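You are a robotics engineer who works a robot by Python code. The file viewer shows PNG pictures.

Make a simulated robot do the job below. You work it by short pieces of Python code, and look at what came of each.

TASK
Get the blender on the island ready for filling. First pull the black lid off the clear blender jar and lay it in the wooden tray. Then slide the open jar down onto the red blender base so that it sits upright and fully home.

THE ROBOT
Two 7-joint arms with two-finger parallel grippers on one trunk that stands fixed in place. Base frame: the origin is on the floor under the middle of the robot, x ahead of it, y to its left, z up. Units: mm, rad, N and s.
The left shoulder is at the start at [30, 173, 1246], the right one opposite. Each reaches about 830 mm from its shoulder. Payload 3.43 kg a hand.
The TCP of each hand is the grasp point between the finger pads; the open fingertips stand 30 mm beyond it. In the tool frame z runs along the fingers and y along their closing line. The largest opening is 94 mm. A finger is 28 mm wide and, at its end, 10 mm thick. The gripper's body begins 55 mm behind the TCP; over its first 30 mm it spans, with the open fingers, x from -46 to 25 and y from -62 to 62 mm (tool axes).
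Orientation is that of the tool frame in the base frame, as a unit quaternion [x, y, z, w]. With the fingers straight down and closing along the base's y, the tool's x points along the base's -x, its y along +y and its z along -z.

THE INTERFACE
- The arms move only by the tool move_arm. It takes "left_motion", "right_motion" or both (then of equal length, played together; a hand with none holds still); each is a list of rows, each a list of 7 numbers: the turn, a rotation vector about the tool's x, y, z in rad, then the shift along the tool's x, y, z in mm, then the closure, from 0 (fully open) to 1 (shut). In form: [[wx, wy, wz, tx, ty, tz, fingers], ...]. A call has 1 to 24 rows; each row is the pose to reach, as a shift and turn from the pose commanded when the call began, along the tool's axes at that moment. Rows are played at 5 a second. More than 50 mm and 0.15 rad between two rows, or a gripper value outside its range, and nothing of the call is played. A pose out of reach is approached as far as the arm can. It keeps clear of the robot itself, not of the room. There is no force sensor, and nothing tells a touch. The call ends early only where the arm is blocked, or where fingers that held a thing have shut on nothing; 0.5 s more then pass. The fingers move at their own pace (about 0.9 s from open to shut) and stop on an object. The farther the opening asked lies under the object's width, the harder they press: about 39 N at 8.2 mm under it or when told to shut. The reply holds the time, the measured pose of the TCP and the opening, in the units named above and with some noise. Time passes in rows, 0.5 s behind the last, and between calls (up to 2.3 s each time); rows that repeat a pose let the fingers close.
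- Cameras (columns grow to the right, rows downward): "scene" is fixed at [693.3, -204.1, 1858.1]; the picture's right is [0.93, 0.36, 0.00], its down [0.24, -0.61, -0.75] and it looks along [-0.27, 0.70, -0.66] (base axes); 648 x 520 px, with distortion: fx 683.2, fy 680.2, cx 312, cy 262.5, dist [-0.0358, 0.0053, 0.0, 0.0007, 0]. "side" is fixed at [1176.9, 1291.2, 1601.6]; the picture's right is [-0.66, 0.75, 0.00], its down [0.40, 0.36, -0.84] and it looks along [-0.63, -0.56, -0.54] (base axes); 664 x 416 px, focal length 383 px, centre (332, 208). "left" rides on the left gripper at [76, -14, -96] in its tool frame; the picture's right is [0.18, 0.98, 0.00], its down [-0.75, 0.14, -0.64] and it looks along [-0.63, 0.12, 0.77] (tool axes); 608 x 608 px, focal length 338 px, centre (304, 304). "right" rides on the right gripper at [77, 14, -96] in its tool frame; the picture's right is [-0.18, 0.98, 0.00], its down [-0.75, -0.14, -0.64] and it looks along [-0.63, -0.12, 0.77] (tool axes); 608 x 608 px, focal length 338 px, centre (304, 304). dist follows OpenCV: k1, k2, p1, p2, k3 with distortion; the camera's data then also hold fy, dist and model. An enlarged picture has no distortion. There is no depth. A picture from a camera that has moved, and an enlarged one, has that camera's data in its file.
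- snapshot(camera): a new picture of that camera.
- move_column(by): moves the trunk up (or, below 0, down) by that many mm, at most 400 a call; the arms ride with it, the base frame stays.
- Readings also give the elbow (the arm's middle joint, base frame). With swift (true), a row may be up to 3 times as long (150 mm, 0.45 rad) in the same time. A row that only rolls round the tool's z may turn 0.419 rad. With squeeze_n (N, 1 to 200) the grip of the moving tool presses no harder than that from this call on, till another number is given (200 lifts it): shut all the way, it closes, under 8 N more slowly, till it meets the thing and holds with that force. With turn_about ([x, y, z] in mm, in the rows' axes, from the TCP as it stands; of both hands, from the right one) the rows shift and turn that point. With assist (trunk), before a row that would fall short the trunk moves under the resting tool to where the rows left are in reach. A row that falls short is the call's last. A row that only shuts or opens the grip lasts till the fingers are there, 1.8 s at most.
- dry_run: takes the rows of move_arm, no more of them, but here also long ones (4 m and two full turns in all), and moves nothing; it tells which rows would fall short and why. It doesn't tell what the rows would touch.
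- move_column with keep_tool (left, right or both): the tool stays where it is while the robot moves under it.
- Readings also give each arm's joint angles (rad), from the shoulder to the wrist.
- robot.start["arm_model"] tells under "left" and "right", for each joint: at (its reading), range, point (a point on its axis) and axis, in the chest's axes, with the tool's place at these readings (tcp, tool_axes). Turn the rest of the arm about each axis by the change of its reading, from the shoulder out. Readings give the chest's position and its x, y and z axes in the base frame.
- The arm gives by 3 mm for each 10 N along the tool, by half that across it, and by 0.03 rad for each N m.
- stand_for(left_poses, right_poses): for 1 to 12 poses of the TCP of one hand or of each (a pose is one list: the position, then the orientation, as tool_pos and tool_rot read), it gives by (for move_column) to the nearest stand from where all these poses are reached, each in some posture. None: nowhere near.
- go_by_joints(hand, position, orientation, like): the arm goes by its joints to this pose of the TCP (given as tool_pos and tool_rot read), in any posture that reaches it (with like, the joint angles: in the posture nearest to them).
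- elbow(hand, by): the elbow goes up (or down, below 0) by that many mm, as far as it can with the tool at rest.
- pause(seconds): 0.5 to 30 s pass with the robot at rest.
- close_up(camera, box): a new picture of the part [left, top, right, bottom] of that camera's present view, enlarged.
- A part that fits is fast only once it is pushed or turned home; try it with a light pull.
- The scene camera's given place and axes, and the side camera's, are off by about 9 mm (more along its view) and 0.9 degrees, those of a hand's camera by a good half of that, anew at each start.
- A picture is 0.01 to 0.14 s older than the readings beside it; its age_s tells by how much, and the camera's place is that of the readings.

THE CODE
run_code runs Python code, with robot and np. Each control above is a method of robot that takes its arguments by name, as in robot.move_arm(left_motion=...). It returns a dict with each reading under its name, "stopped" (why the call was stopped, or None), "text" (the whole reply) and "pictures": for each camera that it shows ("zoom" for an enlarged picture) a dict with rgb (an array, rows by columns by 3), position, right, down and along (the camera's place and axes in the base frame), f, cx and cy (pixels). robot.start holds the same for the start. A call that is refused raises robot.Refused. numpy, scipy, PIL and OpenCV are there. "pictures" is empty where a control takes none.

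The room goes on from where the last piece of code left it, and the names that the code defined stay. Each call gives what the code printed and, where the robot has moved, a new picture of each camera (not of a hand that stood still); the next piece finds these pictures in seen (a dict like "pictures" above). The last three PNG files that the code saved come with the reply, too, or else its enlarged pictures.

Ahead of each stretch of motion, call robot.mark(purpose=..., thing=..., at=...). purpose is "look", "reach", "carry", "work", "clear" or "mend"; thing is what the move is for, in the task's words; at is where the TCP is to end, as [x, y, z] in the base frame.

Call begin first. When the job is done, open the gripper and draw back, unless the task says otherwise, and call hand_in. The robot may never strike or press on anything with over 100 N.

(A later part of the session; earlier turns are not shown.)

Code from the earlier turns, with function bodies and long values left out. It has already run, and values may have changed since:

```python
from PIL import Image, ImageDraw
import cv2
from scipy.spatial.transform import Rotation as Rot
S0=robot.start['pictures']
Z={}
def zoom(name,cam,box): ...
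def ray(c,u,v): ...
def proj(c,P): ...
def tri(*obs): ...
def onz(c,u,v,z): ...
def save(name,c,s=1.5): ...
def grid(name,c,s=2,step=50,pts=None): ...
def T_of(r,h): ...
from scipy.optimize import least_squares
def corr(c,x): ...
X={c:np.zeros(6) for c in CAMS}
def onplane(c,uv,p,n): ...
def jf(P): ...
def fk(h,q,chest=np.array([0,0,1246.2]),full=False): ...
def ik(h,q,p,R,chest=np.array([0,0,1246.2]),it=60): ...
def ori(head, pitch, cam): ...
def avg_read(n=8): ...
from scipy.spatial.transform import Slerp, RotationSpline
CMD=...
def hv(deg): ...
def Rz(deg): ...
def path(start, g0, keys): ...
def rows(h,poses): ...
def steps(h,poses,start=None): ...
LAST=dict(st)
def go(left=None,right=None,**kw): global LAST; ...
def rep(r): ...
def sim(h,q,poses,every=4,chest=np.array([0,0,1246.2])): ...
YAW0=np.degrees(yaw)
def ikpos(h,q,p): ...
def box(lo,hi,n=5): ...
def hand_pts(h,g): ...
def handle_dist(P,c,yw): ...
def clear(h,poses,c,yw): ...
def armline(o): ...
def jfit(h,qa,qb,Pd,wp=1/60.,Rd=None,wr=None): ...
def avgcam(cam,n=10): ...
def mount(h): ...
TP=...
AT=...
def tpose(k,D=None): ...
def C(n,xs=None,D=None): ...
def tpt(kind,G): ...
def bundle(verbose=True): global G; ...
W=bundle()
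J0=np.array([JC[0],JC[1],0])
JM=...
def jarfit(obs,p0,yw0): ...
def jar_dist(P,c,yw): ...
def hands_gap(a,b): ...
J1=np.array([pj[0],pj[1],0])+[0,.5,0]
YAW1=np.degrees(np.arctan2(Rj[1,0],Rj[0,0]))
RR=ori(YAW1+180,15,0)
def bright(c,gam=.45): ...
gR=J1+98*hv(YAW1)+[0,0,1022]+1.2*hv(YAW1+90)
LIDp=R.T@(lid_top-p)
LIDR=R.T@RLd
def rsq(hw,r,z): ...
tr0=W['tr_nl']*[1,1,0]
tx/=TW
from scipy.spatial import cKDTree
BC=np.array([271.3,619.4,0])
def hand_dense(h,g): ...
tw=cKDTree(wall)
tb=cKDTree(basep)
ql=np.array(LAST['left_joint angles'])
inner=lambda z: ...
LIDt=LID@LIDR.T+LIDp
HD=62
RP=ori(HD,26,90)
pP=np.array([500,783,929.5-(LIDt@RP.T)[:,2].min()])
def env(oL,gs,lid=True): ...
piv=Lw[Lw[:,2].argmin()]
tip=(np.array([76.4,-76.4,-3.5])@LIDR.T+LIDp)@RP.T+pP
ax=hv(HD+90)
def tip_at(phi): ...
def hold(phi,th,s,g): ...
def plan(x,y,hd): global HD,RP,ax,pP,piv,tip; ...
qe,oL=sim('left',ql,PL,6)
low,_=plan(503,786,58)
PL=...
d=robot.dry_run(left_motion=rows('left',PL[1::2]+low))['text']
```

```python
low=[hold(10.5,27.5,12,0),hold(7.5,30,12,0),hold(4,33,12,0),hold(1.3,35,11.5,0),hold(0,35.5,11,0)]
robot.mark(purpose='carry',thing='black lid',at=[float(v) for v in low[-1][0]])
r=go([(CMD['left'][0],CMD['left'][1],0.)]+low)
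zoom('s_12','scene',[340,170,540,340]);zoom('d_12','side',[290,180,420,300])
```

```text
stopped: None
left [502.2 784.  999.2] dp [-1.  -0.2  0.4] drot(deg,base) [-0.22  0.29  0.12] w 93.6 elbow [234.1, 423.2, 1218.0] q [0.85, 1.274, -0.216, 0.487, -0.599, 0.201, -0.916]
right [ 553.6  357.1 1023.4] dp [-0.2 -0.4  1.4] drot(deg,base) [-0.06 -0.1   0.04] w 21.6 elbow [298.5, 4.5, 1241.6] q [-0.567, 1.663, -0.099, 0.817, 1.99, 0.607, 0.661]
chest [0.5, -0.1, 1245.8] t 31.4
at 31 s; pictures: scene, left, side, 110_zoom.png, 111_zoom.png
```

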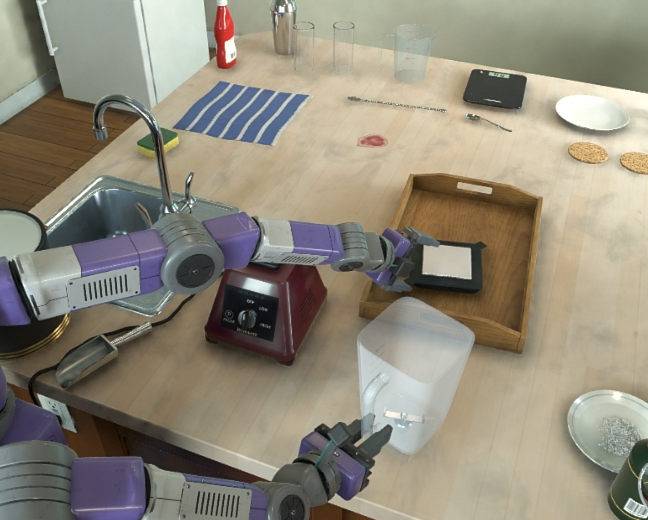

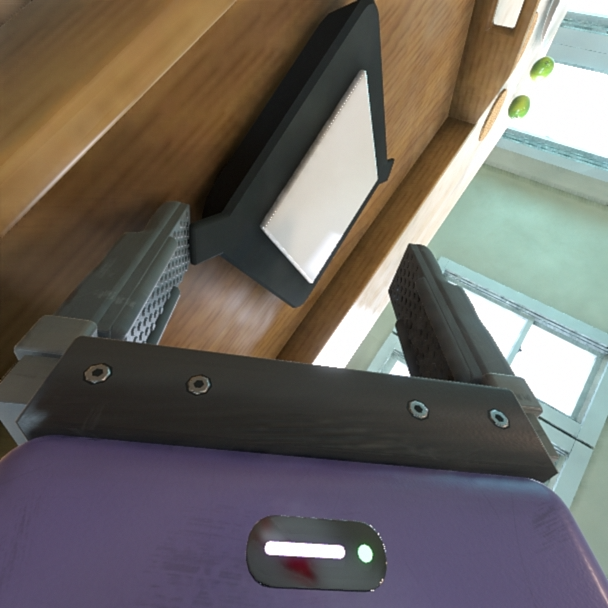

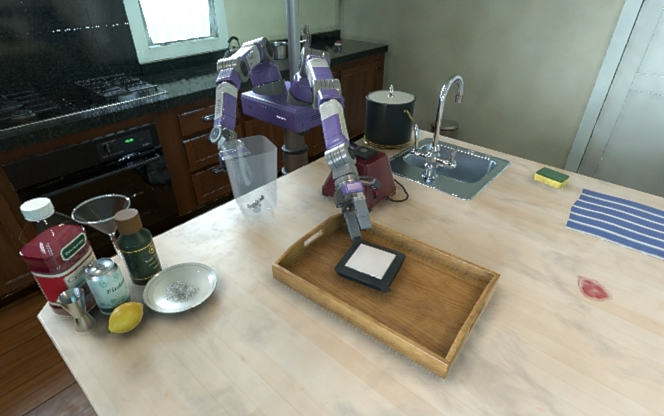

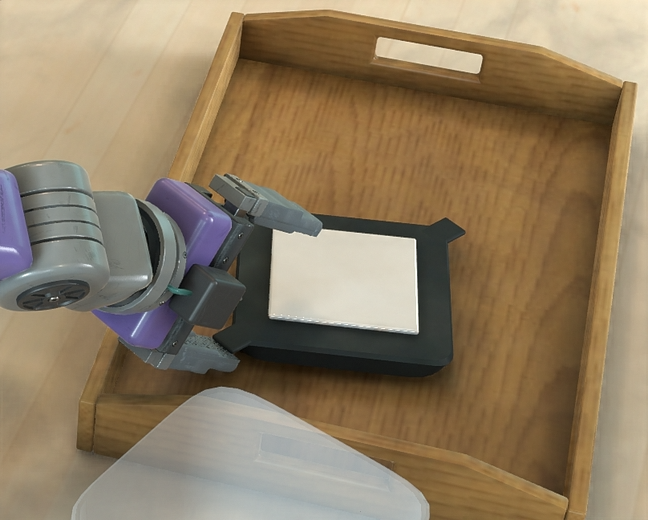

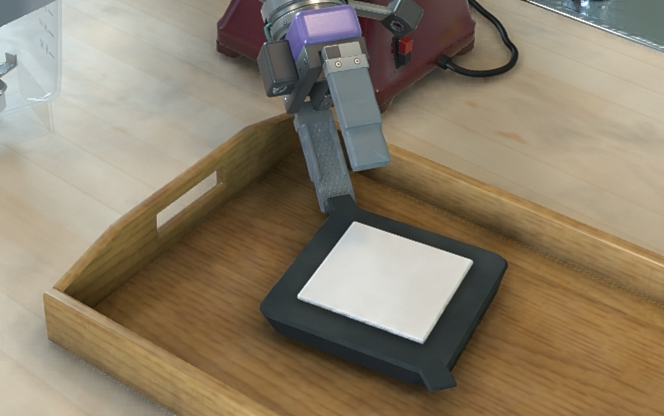

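```python
sc=corr(S0['scene'],X['scene']);sd=corr(S0['side'],X['side'])
print('tap',tri((sc,115,97),(sd,455,76)),tri((sc,100,138),(sd,459,102)),'pot',onz(sd,390,143,921))
_=jarfit([('s_12','far',(416,238)),('s_12','right',(419,331)),('s_12','near',(268,315)),('d_12','far',(423,340)),('d_12','right',(298,296)),('d_12','near',(354,222)),('d_12','left',(473,260))],[560,880,715],-77)
TP['R3']=(gR+[-.3,-.5,1.3],RR)
zoom('s_13','scene',[350,375,460,475]);zoom('d_13','side',[224,185,288,228]);zoom('r_13','right',[190,130,430,370]);AT['r_13']='R3'
sk=np.array([[x,y,z] for z in(0,33) for x,y in[(40.5,40.5),(40.5,-40.5),(-40.5,-40.5),(-40.5,40.5)]]+[[0,0,52.5]])
def contrast(c,k=3):
    o=dict(c);a=c['rgb'].astype(np.float32);b=cv2.GaussianBlur(a,(0,0),25);a=cv2.GaussianBlur(a,(0,0),1.0);o['rgb']=np.clip(128+(b-128)*.4+(a-b)*k,0,255).astype(np.uint8);return o
Pw=sk@Rz(YAW1).T+J1+[0,0,921]
for f,n in zip('abc',('s_13','d_13','r_13')): grid(f,contrast(C(n)),1.3,pts=Pw)
```

```text
tap (array([ -82. ,  722.5, 1268. ]), [0.4, 0.4]) (array([-143.1,  726. , 1165.4]), [0.6, 0.6]) pot [-161.1  440.3  921. ]
bottom [555.1 867.6 711.8] tilt about x,y [-0.06  0.06] yaw -76.87 res [ 0.1 -0.  -0.3  0.4  0.9  0.5  0.3  0.   0.  -0.4  0.4 -0.4  0.1  0. ]
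at 31 s; pictures: a.png, b.png, c.png
```

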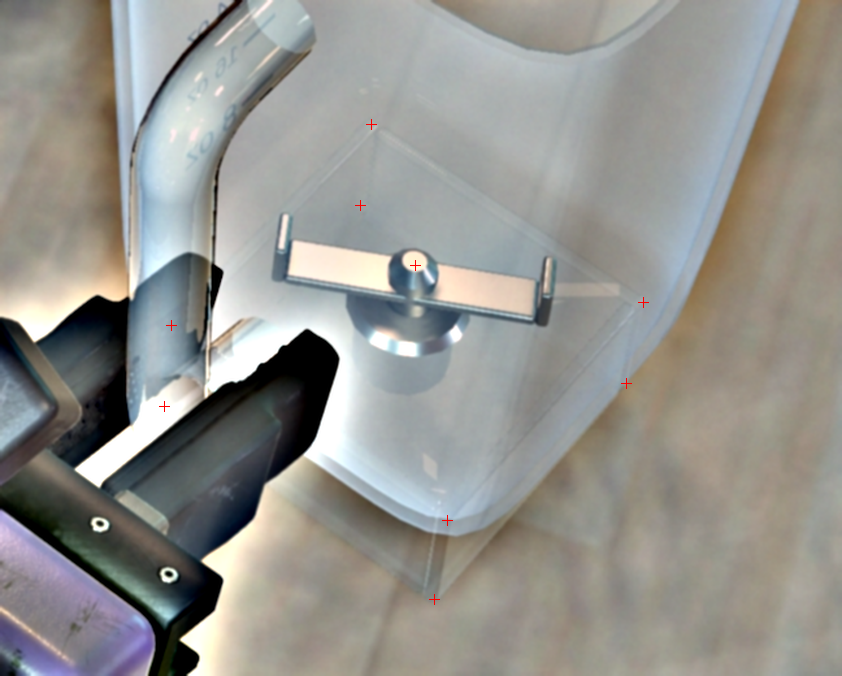

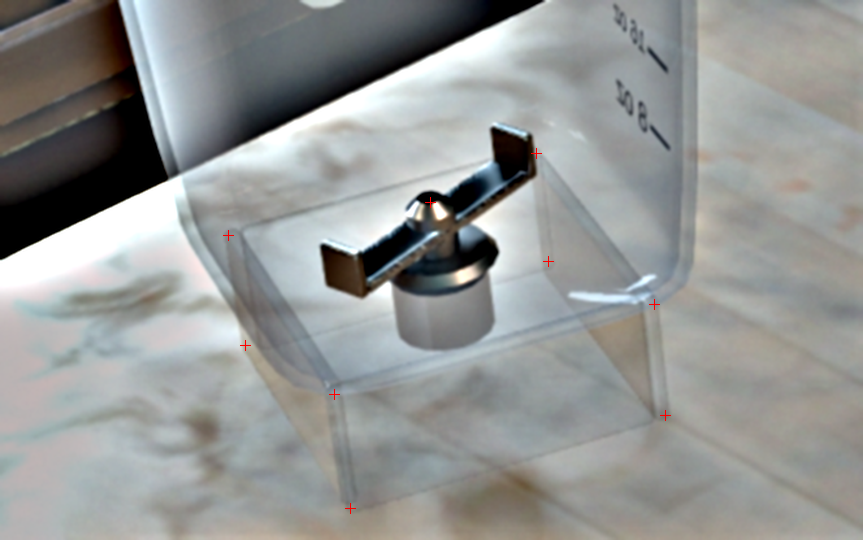

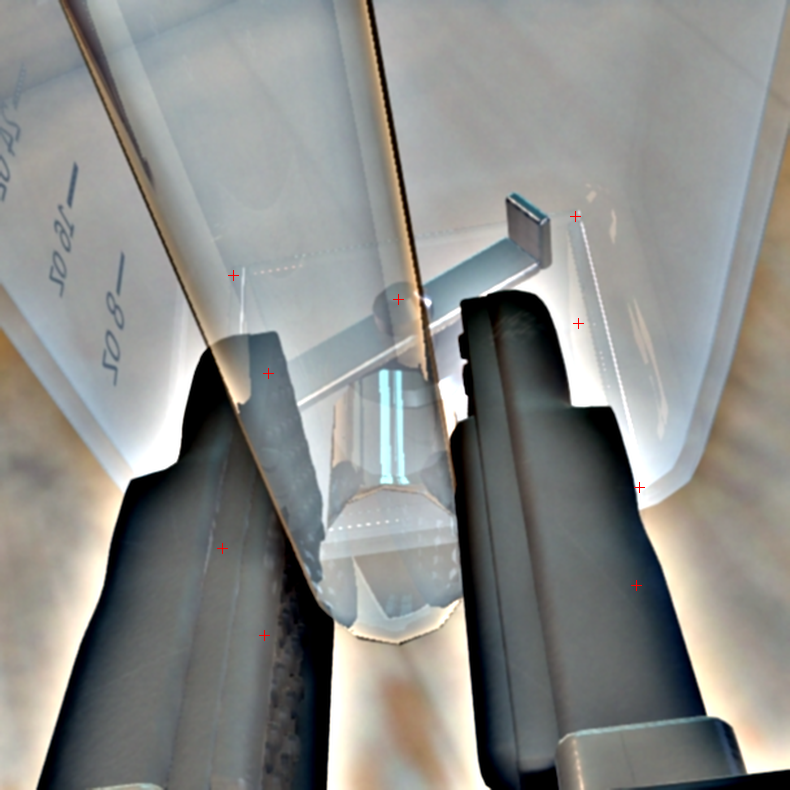

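```python
def fitsq(obs,z0,hw0):
    def res(x):
        r=[]
        for n,uv,a in obs:
            o,d=ray(C(n),*uv);P=o+d*(x[0]-o[2])/d[2];r.append((P-BC)@hv(a+x[2])-x[1])
        return np.array(r)
    s=least_squares(res,[z0,hw0,1]);print(s.x.round(2),s.fun.round(1));return s.x
fitsq([('s_pad',(70,368),-90),('s_pad',(390,449),-90),('s_pad',(38,308),180),('s_pad',(185,106),180),('s_pad',(275,85),90),('s_pad',(570,156),90),('s_pad',(603,208),0),('s_pad',(485,412),0),('d_base',(245,127),0),('d_base',(330,156),0)],1070,55)
fitsq([('l_base',(400,320),180),('l_base',(530,346),180),('l_base',(320,503),0),('l_base',(425,520),0),('l_base',(546,372),90),('l_base',(455,507),90),('s_pad',(280,114),90),('s_pad',(485,164),90),('s_pad',(238,126),180),('s_pad',(145,257),180)],1083,35)
print(np.degrees(np.arctan2(*(W['pan_tr']-W['pan_tl'])[1::-1])),np.degrees(np.arctan2(*(W['pan_br']-W['pan_bl'])[1::-1])))
pj,Rj=jarfit([('s_13','blade',(415/1.3,262/1.3)),('d_13','blade',(430/1.3,198/1.3)),('s_13',[40.5,40.5,0],(432/1.3,601/1.3)),('d_13',[-40.5,40.5,0],(349/1.3,511/1.3)),('d_13',[-40.5,-40.5,0],(666/1.3,418/1.3)),
 ('r_13',[-40.5,40.5,33],(580/1.3,211/1.3)),('r_13',[-40.5,-40.5,33],(234/1.3,270/1.3))],[585,450,921],-109.4)
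```

```text
[1071.34   55.76    1.84] [ 0.  -0.2 -0.2 -1.4  1.   0.5 -0.6 -0.   0.9 -0.1]
[1081.38   34.47    1.24] [ 0.6  0.3 -0.1 -0.3 -0.6 -0.4  0.7  0.9 -0.6 -0.5]
1.324521912291186 0.9992436702572656
bottom [585.6 451.2 921.3] tilt about x,y [ 0.75 -0.26] yaw -110.25 res [ 0.2  0.5  0.2  0.9  0.3 -0.7 -0.2 -0.9 -0.1 -0.3 -0.5  0.6  0.4 -0.2]
at 31 s; pictures: none, as the robot has not moved
```

```python
JHp=RR.T@(np.array([585.5,450.8,921])-gR);JHR=RR.T@Rz(YAW1)   # jar in the right hand
def tcp_for(c,yw): 
    R=Rz(yw)@JHR.T;return np.array(c,float)-R@JHp,R
YB=-88.8
p0,R0=CMD['left'];ql=np.array(LAST['left_joint angles'])
park=np.array([85.,545,1330]);Rpark=ori(84,55,90)
PL=path(CMD['left'],0,[(3,p0-32*R0[:,2],R0,0),(8,[425,705,1150],ori(60,42,90),0),(14,[255,625,1280],ori(70,50,90),0),(21,park,Rpark,0)])
PL=PL+[PL[-1]]*3
kk=[(5,[585.5,450.8,921],YAW1),(10,[570,456,1015],YAW1+2),(15,[470,510,1112],YAW1+9),(20,[315,596,1122],YB-2),(24,[271.3,619.4,1103],YB)]
PR=path(CMD['right'],1,[(n,*tcp_for(c,yw),1) for n,c,yw in kk])
print(steps('left',PL),steps('right',PR))
_,oL=sim('left',ql,PL,3);_,oR=sim('right',LAST['right_joint angles'],PR,6)
JAR=np.vstack([rsq(40.5,1,0),rsq(40.5,1,20)]+[rsq(np.interp(z,[33,228],[54,67]),14,z) for z in np.linspace(33,228,8)])
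for i,(a,b) in enumerate(zip(oL,oR)):
    Jw=(JAR@JHR.T+JHp)@b[3].T+b[2];HL_=hand_dense('left',0)@a[3].T+a[2];HR_=hand_dense('right',.77)@b[3].T+b[2];tj=cKDTree(Jw)
    print(i+1,'L: wall',int(tw.query(HL_)[0].min()),'base',int(tb.query(HL_)[0].min()),'| jar-base',int(tb.query(Jw)[0].min()),'jar-Lhand',int(tj.query(HL_)[0].min()),'jar-Larm',int(tj.query(armline(a))[0].min()-60),'R-base',int(tb.query(HR_)[0].min()),'arms',int(np.linalg.norm(armline(a)[:,None]-armline(b)[None],axis=2).min()))
print(robot.dry_run(left_motion=rows('left',PL),right_motion=rows('right',PR))['text'])
```

```text
(np.float64(41.6), 0.037) (np.float64(38.0), 0.034)
l 3 tcp [ 489.  762. 1017.] q [ 0.67  1.12 -0.55  0.88 -0.59 -0.01 -0.66] err 0.0 elb [ 255.  404. 1284.] wr [ 401.  621. 1136.]
l 6 tcp [ 457.  730. 1091.] q [ 0.55  0.82 -0.56  1.25 -0.63  0.01 -0.7 ] err 0.0 elb [ 238.  382. 1382.] wr [ 376.  594. 1221.]
l 9 tcp [ 404.  692. 1175.] q [ 0.44  0.48 -0.57  1.53 -0.68  0.14 -0.75] err 0.0 elb [ 181.  353. 1470.] wr [ 333.  561. 1315.]
l 12 tcp [ 315.  651. 1247.] q [ 0.22  0.12 -0.72  1.78 -0.81  0.34 -0.72] err 0.0 elb [  88.  317. 1531.] wr [ 259.  524. 1398.]
l 15 tcp [ 226.  612. 1291.] q [ 0.15 -0.25 -0.66  1.96 -1.04  0.64 -0.6 ] err 0.0 elb [ -25.  296. 1542.] wr [ 186.  488. 1449.]
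l 18 tcp [ 133.  567. 1318.] q [ 0.25 -0.58 -0.51  2.11 -1.08  0.89 -0.6 ] err 0.0 elb [-119.  254. 1523.] wr [ 107.  446. 1482.]
l 21 tcp [  85.  545. 1330.] q [ 0.32 -0.7  -0.45  2.14 -1.05  1.02 -0.61] err 0.0 elb [-148.  226. 1512.] wr [  73.  428. 1498.]
l 24 tcp [  85.  545. 1330.] q [ 0.32 -0.7  -0.45  2.14 -1.05  1.02 -0.61] err 0.0 elb [-148.  226. 1512.] wr [  73.  428. 1498.]
r 6 tcp [ 553.  358. 1029.] q [-0.57  1.65 -0.1   0.83  1.98  0.61  0.68] err 0.0 elb [ 300.    6. 1247.] wr [ 489.  170. 1082.]
r 12 tcp [ 518.  375. 1162.] q [-0.69  1.32 -0.09  1.1   1.88  0.58  0.81] err 0.0 elb [ 280.   -1. 1359.] wr [ 468.  183. 1215.]
r 18 tcp [ 364.  468. 1221.] q [-0.93  1.21  0.    1.24  1.96  0.48  0.77] err 0.0 elb [ 218.   36. 1408.] wr [ 348.  270. 1274.]
r 24 tcp [ 275.  521. 1204.] q [-1.06  1.3   0.05  1.18  2.03  0.44  0.71] err 0.0 elb [ 186.   71. 1391.] wr [ 279.  323. 1257.]
1 L: wall 12 base 34 | jar-base 160 jar-Lhand 124 jar-Larm 112 R-base 212 arms 289
2 L: wall 12 base 34 | jar-base 160 jar-Lhand 124 jar-Larm 110 R-base 212 arms 289
3 L: wall 13 base 34 | jar-base 160 jar-Lhand 124 jar-Larm 109 R-base 212 arms 289
4 L: wall 18 base 30 | jar-base 160 jar-Lhand 125 jar-Larm 110 R-base 212 arms 289
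5 L: wall 34 base 41 | jar-base 160 jar-Lhand 127 jar-Larm 113 R-base 212 arms 289
6 L: wall 57 base 58 | jar-base 159 jar-Lhand 130 jar-Larm 118 R-base 213 arms 290
7 L: wall 90 base 68 | jar-base 159 jar-Lhand 133 jar-Larm 122 R-base 217 arms 291
8 L: wall 122 base 68 | jar-base 162 jar-Lhand 137 jar-Larm 125 R-base 224 arms 292
9 L: wall 151 base 69 | jar-base 168 jar-Lhand 141 jar-Larm 129 R-base 234 arms 294
10 L: wall 184 base 72 | jar-base 171 jar-Lhand 151 jar-Larm 139 R-base 242 arms 295
11 L: wall 219 base 78 | jar-base 171 jar-Lhand 158 jar-Larm 144 R-base 245 arms 296
12 L: wall 255 base 99 | jar-base 166 jar-Lhand 159 jar-Larm 146 R-base 243 arms 296
13 L: wall 290 base 119 | jar-base 154 jar-Lhand 156 jar-Larm 143 R-base 233 arms 295
14 L: wall 319 base 133 | jar-base 138 jar-Lhand 151 jar-Larm 138 R-base 218 arms 293
15 L: wall 347 base 144 | jar-base 116 jar-Lhand 148 jar-Larm 134 R-base 203 arms 290
16 L: wall 378 base 159 | jar-base 89 jar-Lhand 144 jar-Larm 128 R-base 183 arms 285
17 L: wall 409 base 180 | jar-base 62 jar-Lhand 137 jar-Larm 120 R-base 162 arms 273
18 L: wall 438 base 202 | jar-base 41 jar-Lhand 129 jar-Larm 111 R-base 147 arms 258
19 L: wall 463 base 222 | jar-base 34 jar-Lhand 122 jar-Larm 103 R-base 135 arms 248
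20 L: wall 479 base 234 | jar-base 35 jar-Lhand 119 jar-Larm 96 R-base 129 arms 241
21 L: wall 485 base 239 | jar-base 32 jar-Lhand 113 jar-Larm 88 R-base 123 arms 234
22 L: wall 485 base 239 | jar-base 25 jar-Lhand 105 jar-Larm 74 R-base 114 arms 224
23 L: wall 485 base 239 | jar-base 19 jar-Lhand 102 jar-Larm 64 R-base 106 arms 218
24 L: wall 485 base 239 | jar-base 16 jar-Lhand 99 jar-Larm 60 R-base 102 arms 216
every row is in reach
at 31 s; pictures: scene, side
```

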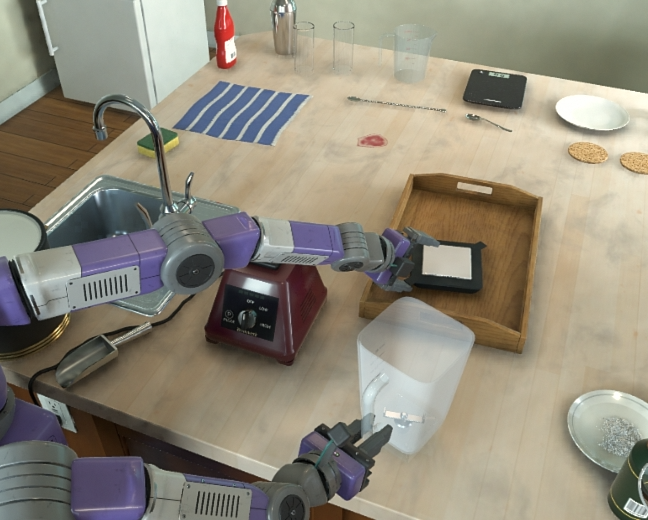

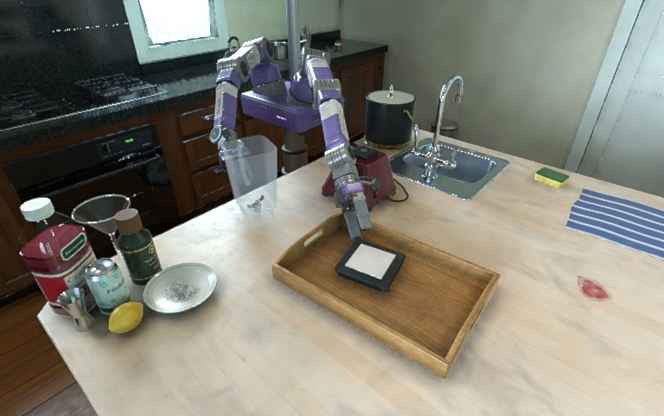

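```python
park=np.array([90.,565,1335]);Rpark=ori(84,52,90)
PL=path(CMD['left'],0,[(3,p0-32*R0[:,2],R0,0),(8,[428,705,1150],ori(60,42,90),0),(14,[255,630,1280],ori(70,49,90),0),(20,park,Rpark,0)])
PR=path(CMD['right'],1,[(15,gR,RR,1),(20,*tcp_for([578,454,985],YAW1+.5),1)])
d=robot.dry_run(left_motion=rows('left',PL),right_motion=rows('right',PR))['text'];print(d,steps('left',PL))
if 'every row' in d:
    robot.mark(purpose='clear',thing='black lid',at=[float(v) for v in park])
    r=go(PL,PR)
    zoom('r_14','right',[190,130,430,370])
    Image.fromarray(np.hstack([contrast(Z['r_13'])['rgb'],contrast(Z['r_14'])['rgb']])).save('a.png')
```

```text
every row is in reach (np.float64(41.4), 0.042)
stopped: None
left [  93.4  566.6 1334.6] dp [ 3.4  1.6 -0.4] drot(deg,base) [0.11 0.09 0.09] w 93.5 elbow [-124.4, 225.9, 1525.2] q [0.391, -0.625, -0.447, 2.107, -1.047, 0.911, -0.618]
right [ 548.7  360.3 1084.9] dp [ 1.6 -0.1 -1.1] drot(deg,base) [ 0.19 -0.1  -0.11] w 21.8 elbow [296.9, 4.9, 1299.2] q [-0.621, 1.494, -0.11, 0.981, 2.014, 0.593, 0.674]
chest [1.4, 0.4, 1245.6] t 36.7
at 37 s; pictures: scene, right, left, side, a.png
```

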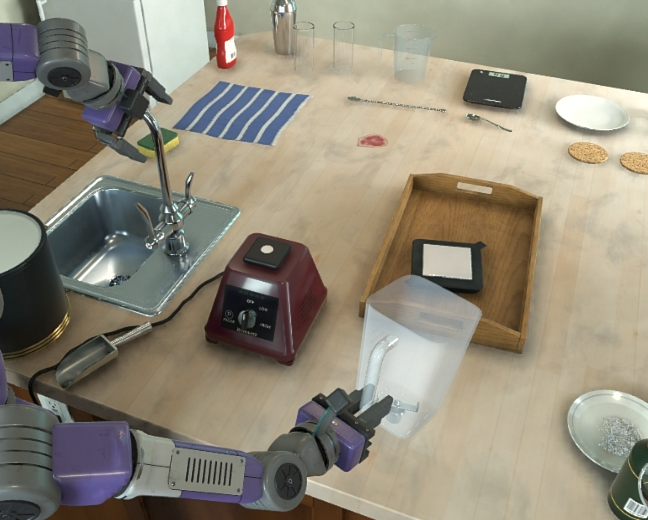

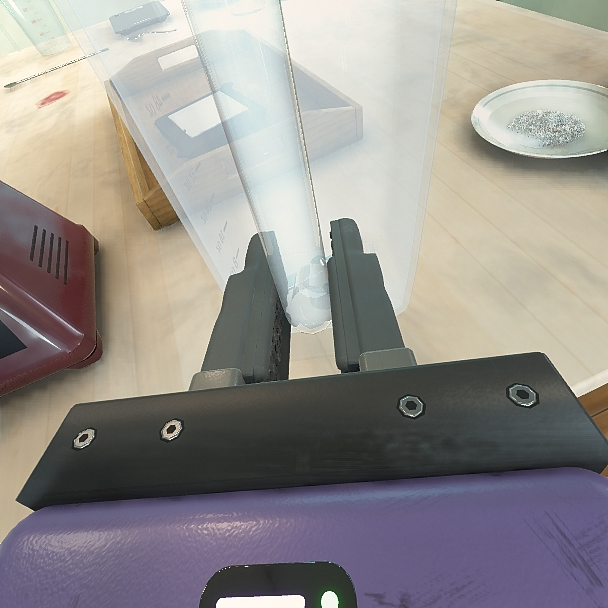

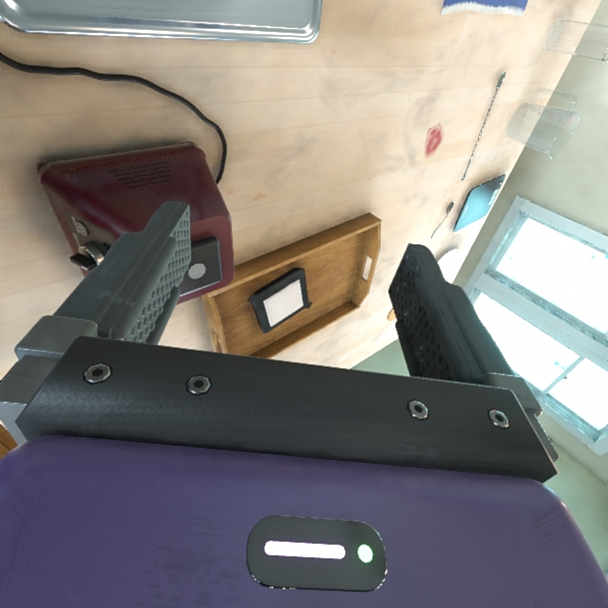

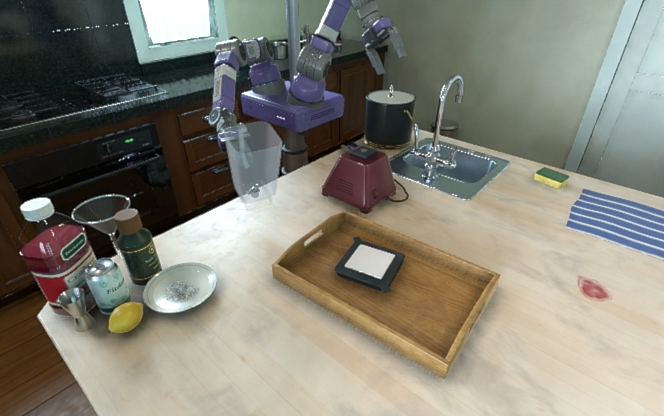

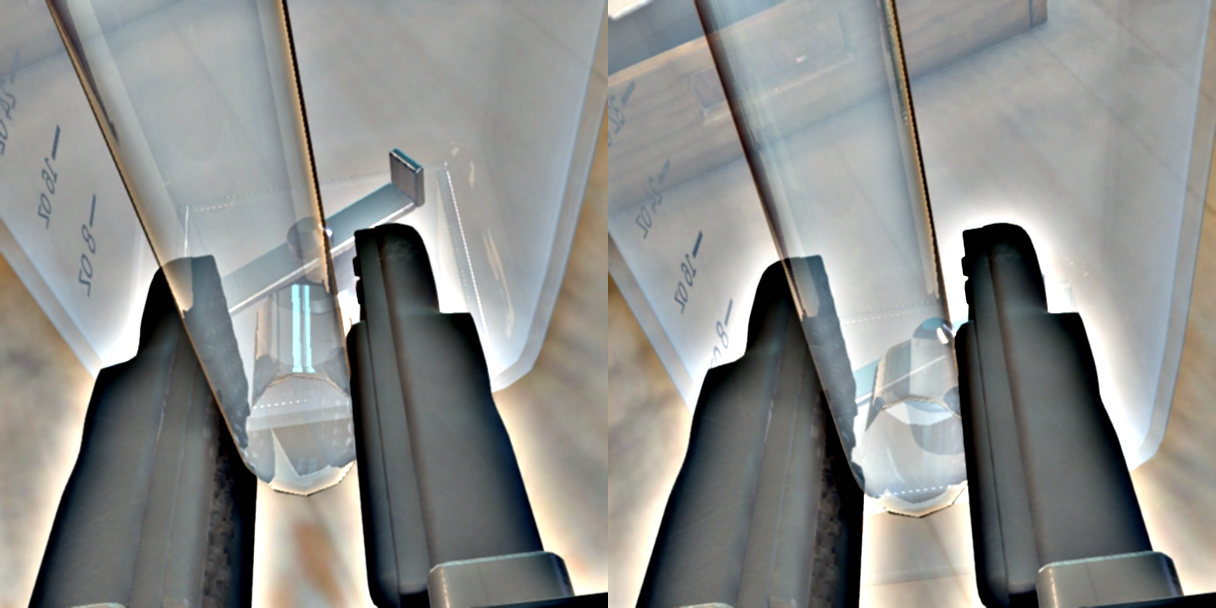

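```python
zoom('s_15','scene',[345,345,465,465]);zoom('d_15','side',[222,165,296,222]);zoom('r_15','right',[130,60,430,360])
TP['R4']=T_of(LAST,'right');AT['r_15']='R4';AT['r_14']='R4'
for f,n in zip('abc',('s_15','d_15','r_15')): grid(f,contrast(C(n)),1.3)
```

```text
at 37 s; pictures: a.png, b.png, c.png
```

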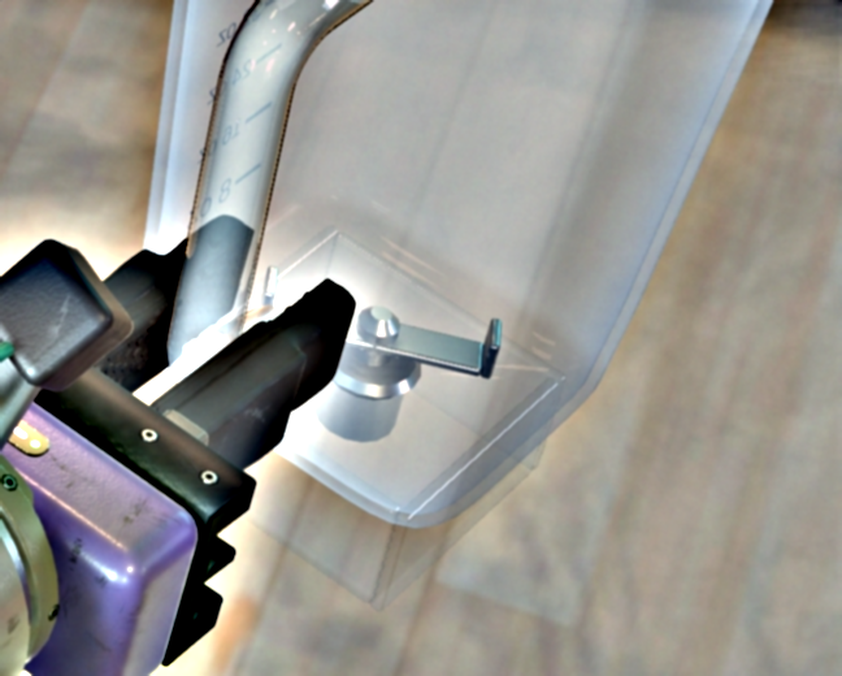

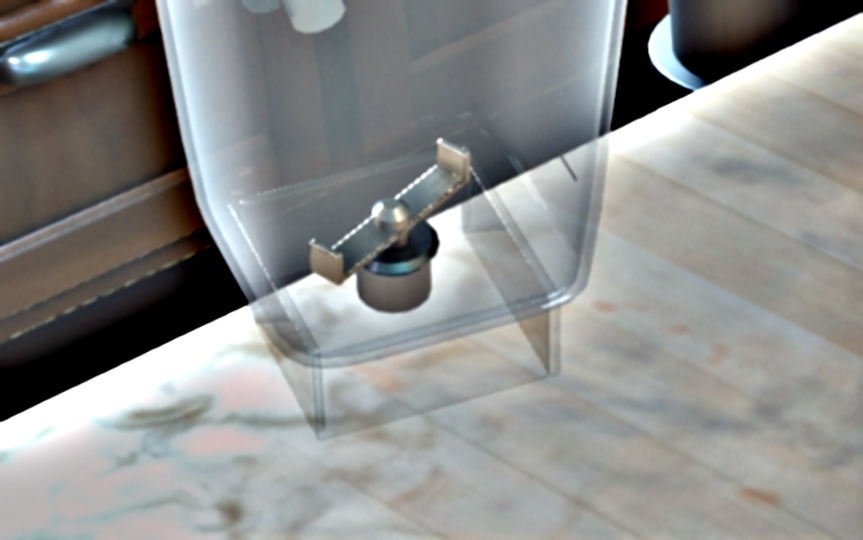

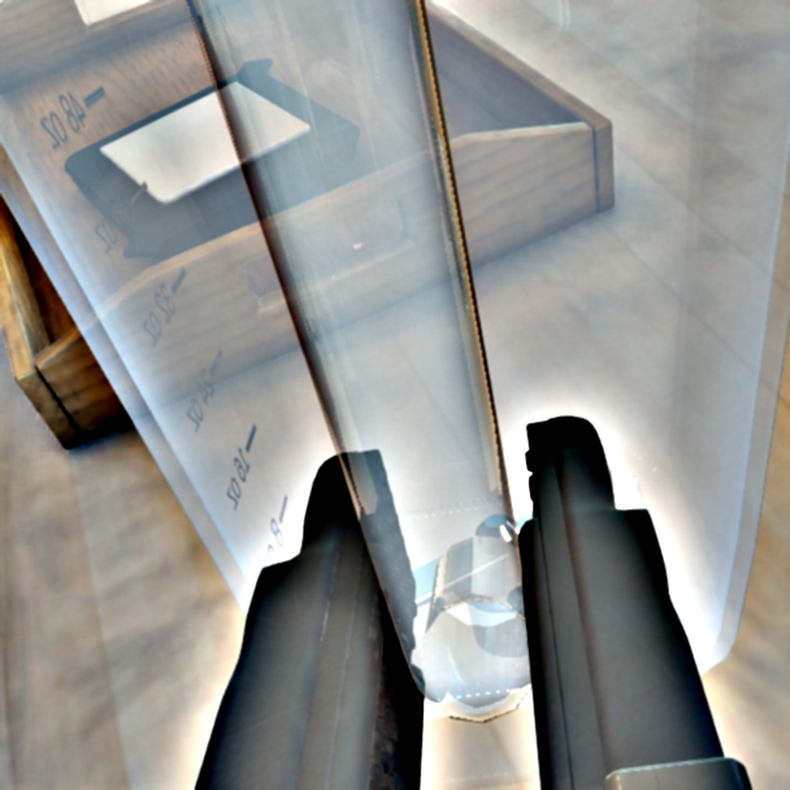

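```python
for k in('m48a','m48b','m8a','m8b','m32a','m32b'): JM[k]=((W[k]-J0-[0,0,920.8])@Rz(YAW0)).round(1).tolist()
k_=1/1.3
def sc_(n,k,u,v,s=1.3): return (n,k,(u/s,v/s))
pj,Rj=jarfit([sc_('s_15','blade',381,315),sc_('d_15','blade',390,205),sc_('s_15',[40.5,40.5,0],379,610),sc_('s_15',[-40.5,40.5,0],538,467),sc_('s_15',[-40.5,-40.5,33],337,229),
sc_('d_15',[-40.5,40.5,0],319,441),sc_('d_15',[-40.5,-40.5,0],562,373),sc_('r_15','m48a',104,92),sc_('r_15','m48b',85,103),sc_('r_15','m8a',287,497),sc_('r_15','m8b',281,522),sc_('r_15','m32a',186,272),sc_('r_15','m32b',173,292)],[578,454,960],-109.4)
p,R=T_of(LAST,'right');JHp2=R.T@(pj-p);JHR2=R.T@Rj
dR=JHR2@JHR.T;print('turn in tool',np.degrees(Rot.from_matrix(dR).as_rotvec()).round(1))
t=JHp2-dR@JHp;A=(np.eye(3)-dR)[np.ix_([0,2],[0,2])];c=np.linalg.solve(A,t[[0,2]]);print('pivot in tool x,z',c.round(1),'in jar',(JHR.T@(np.array([c[0],0,c[1]])-JHp)).round(1))
for nm,v in(('tip up',[14,0,30]),('tip low',[-14,0,30]),('tcp',[0,0,0]),('up0',[14,0,0]),('low0',[-14,0,0])): print(nm,(JHR.T@(np.array(v)-JHp)).round(1),(JHR2.T@(np.array(v)-JHp2)).round(1))
```

```text
bottom [571.2 428.5 963.7] tilt about x,y [-11.49   4.08] yaw -109.78 res [ 0.2  0.8  0.4  0.7 -0.3 -0.2  0.1 -0.7 -0.7 -0.2  0.3 -0.6 -1.3  0.3  0.7 -0.3  0.4 -0.2  0.2 -0.3  0.2 -0.3 -1.   0.4 -0.6  0.3]
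turn in tool [ -0.7 -12.4   0.3]
pivot in tool x,z [ 11.  -12.5] in jar [107.8   1.1 114.9]
tip up [ 65.9   1.1 106.8] [ 65.2   1.6 115.9]
tip low [73.2  1.1 79.7] [66.4  1.7 88. ]
tcp [ 98.5   1.1 101. ] [ 95.8   2.  103.3]
up0 [ 94.9   1.1 114.5] [ 95.1   2.  117.3]
low0 [102.2   1.1  87.5] [96.4  2.1 89.3]
at 37 s; pictures: none, as the robot has not moved
```

```python
r_=robot.close_up(camera='right',box=[190,130,430,370]);print(r_.keys(),r_['text']);Z['r_16']=r_['pictures']['zoom']
def shift(a,b,bx):
    A=cv2.cvtColor(contrast(a)['rgb'],cv2.COLOR_RGB2GRAY);B=cv2.cvtColor(contrast(b)['rgb'],cv2.COLOR_RGB2GRAY)
    m=cv2.matchTemplate(B,A[bx[1]:bx[3],bx[0]:bx[2]],cv2.TM_CCOEFF_NORMED);_,v,_,l=cv2.minMaxLoc(m);return l[0]-bx[0],l[1]-bx[1],round(v,2)
print(shift(Z['r_14'],Z['r_16'],(60,225,110,320)))
print(robot.dry_run(right_motion=[[0,0,0,0,0,0,1]]))
```

```text
dict_keys(['stopped', 'text', '2.53 times; it has an f, cx and cy of its own', 'pictures']) 2.53 times; it has an f, cx and cy of its own
(0, 0, 1.0)
{'stopped': None, 'text': 'every row is in reach', 'every row is in reach': '', 'pictures': {}}
at 37 s; pictures: scene, side, 125_zoom.png
```

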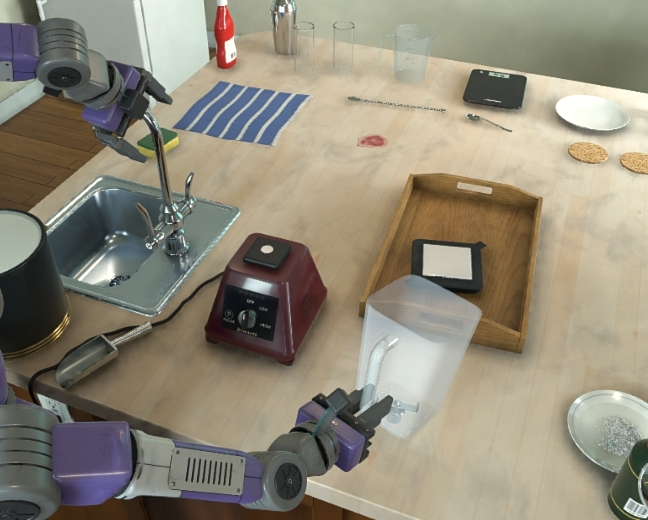

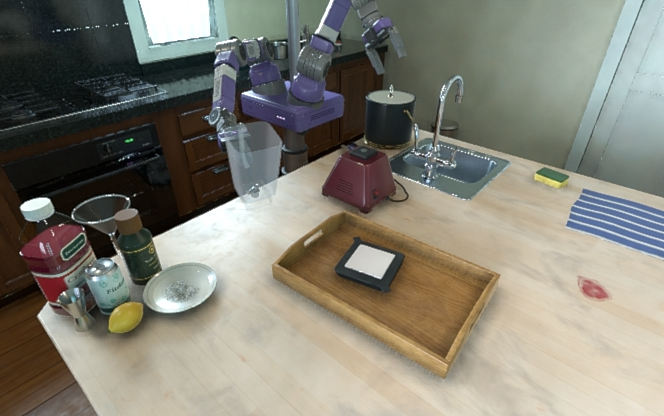

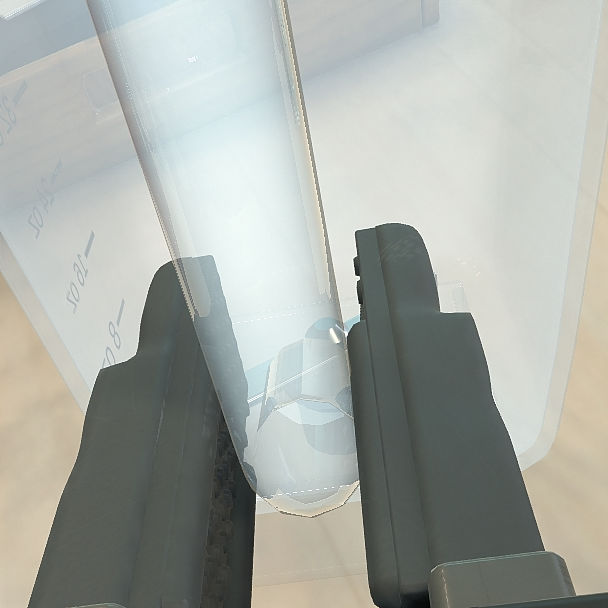

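```python
p,R=CMD['right'];JHp=R.T@(pj-p);JHR=R.T@Rj
pt,Rt=tcp_for([568,460,1022],YAW1+2)
s=np.linspace(0,1,9)[1:];s=3*s**2-2*s**3;sl=Slerp([0,1],Rot.from_matrix([R,Rt]))
PR=[(p+(pt-p)*a,sl(a).as_matrix(),1.) for a in s];print(pt,steps('right',PR))
robot.mark(purpose='mend',thing='clear blender jar',at=[float(v) for v in pt])
r=go(None,PR)
zoom('r_17','right',[190,130,430,370]);print(shift(Z['r_14'],Z['r_17'],(60,225,110,320)))
Image.fromarray(np.hstack([contrast(Z['r_14'])['rgb'],contrast(Z['r_17'])['rgb']])).save('a.png')
```

```text
[ 539.61272566  367.85318023 1126.29163495] (np.float64(7.6), 0.04)
stopped: None
left [  93.2  566.6 1334.6] dp [ 3.2  1.6 -0.4] drot(deg,base) [ 0.1  -0.06  0.16] w 93.5 elbow [-124.4, 225.9, 1525.2] q [0.391, -0.625, -0.447, 2.107, -1.047, 0.911, -0.618]
right [ 540.6  369.1 1126.5] dp [1.  1.2 0.2] drot(deg,base) [-0.05  0.08 -0.1 ] w 21.8 elbow [299.8, -3.6, 1300.1] q [-0.583, 1.485, -0.03, 0.995, 2.107, 0.759, 0.517]
chest [1.3, 0.5, 1245.6] t 39.2
(489, 138, 0.53)
at 39 s; pictures: scene, right, side, a.png
```

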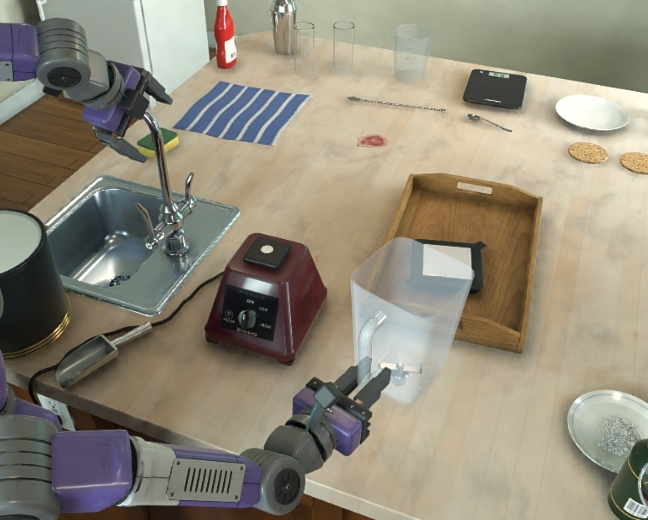

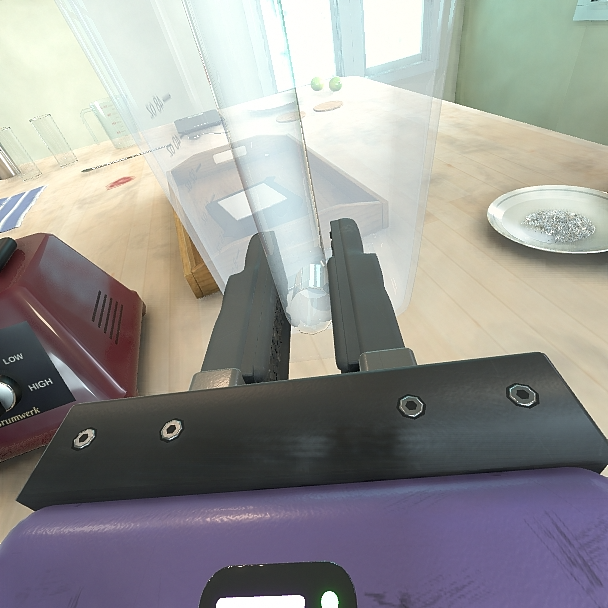

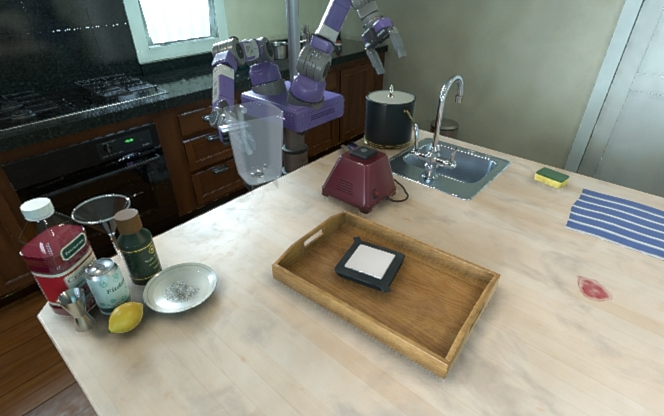

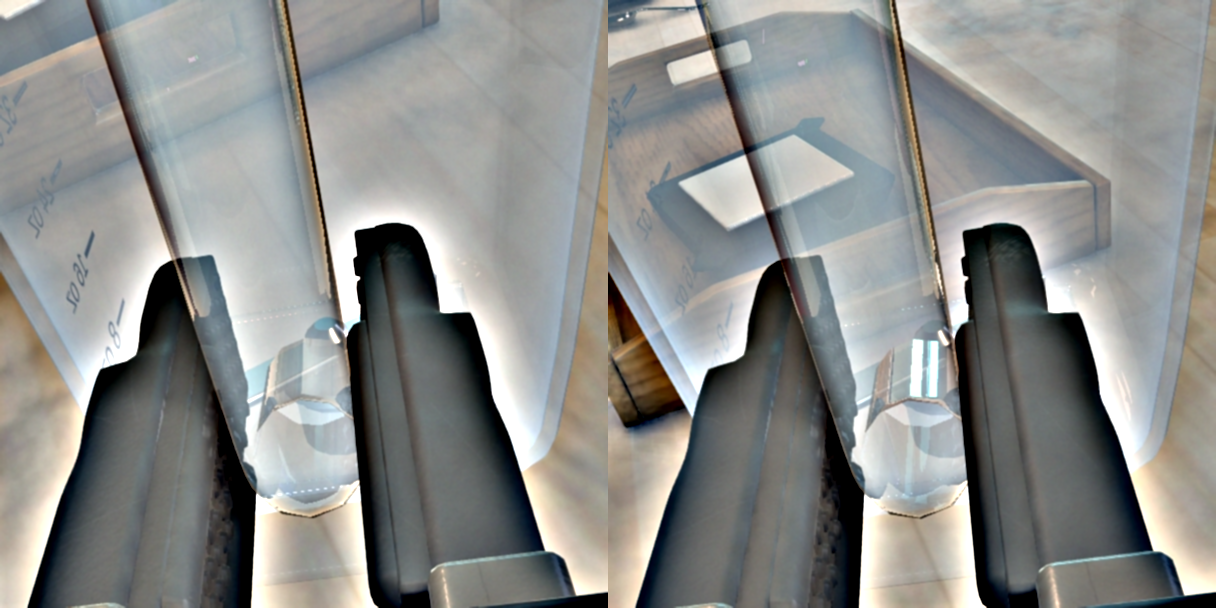

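```python
kk=[(8,[490,503,1105],YAW1+8),(15,[325,590,1124],YB-3),(21,[271.3,619.4,1104],YB)]
PR=path(CMD['right'],1,[(n,*tcp_for(c,yw),1) for n,c,yw in kk])
print(steps('right',PR),[int(tb.query((JAR@JHR.T+JHp)@R.T+p)[0].min()) for p,R,g in PR])
d=robot.dry_run(right_motion=rows('right',PR+[(*tcp_for([271.3,619.4,1060],YB),1)]))['text'];print(d)
if 'every row' in d:
    robot.mark(purpose='carry',thing='clear blender jar',at=[float(v) for v in PR[-1][0]])
    r=go(None,PR)
    zoom('s_18','scene',[215,170,325,280]);zoom('d_18','side',[328,112,396,168]);zoom('l_18','left',[130,210,280,360])
    TP['L5']=T_of(LAST,'left');AT['l_18']='L5'
    p,R=CMD['right'];Pw=(sk@JHR.T+JHp)@R.T+p
    for f,n in zip('abc',('s_18','d_18','l_18')): grid(f,contrast(C(n),2),1.3,pts=Pw)
```

```text
(np.float64(29.9), 0.024) [170, 169, 167, 163, 159, 152, 144, 134, 116, 94, 72, 55, 40, 36, 37, 35, 32, 27, 22, 18, 17]
every row is in reach
stopped: None
left [  93.   566.7 1334.5] dp [ 3.   1.7 -0.5] drot(deg,base) [ 0.1  -0.06  0.16] w 93.5 elbow [-126.8, 225.4, 1522.9] q [0.391, -0.627, -0.445, 2.105, -1.045, 0.913, -0.62]
right [ 274.7  523.3 1208.4] dp [0.9 0.3 0.1] drot(deg,base) [-0.06  0.07  0.14] w 21.9 elbow [199.9, 72.0, 1371.3] q [-1.005, 1.361, 0.098, 1.192, 2.276, 0.661, 0.412]
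chest [0.3, -0.6, 1245.1] t 43.8
at 44 s; pictures: scene, right, side, a.png, b.png, c.png
```

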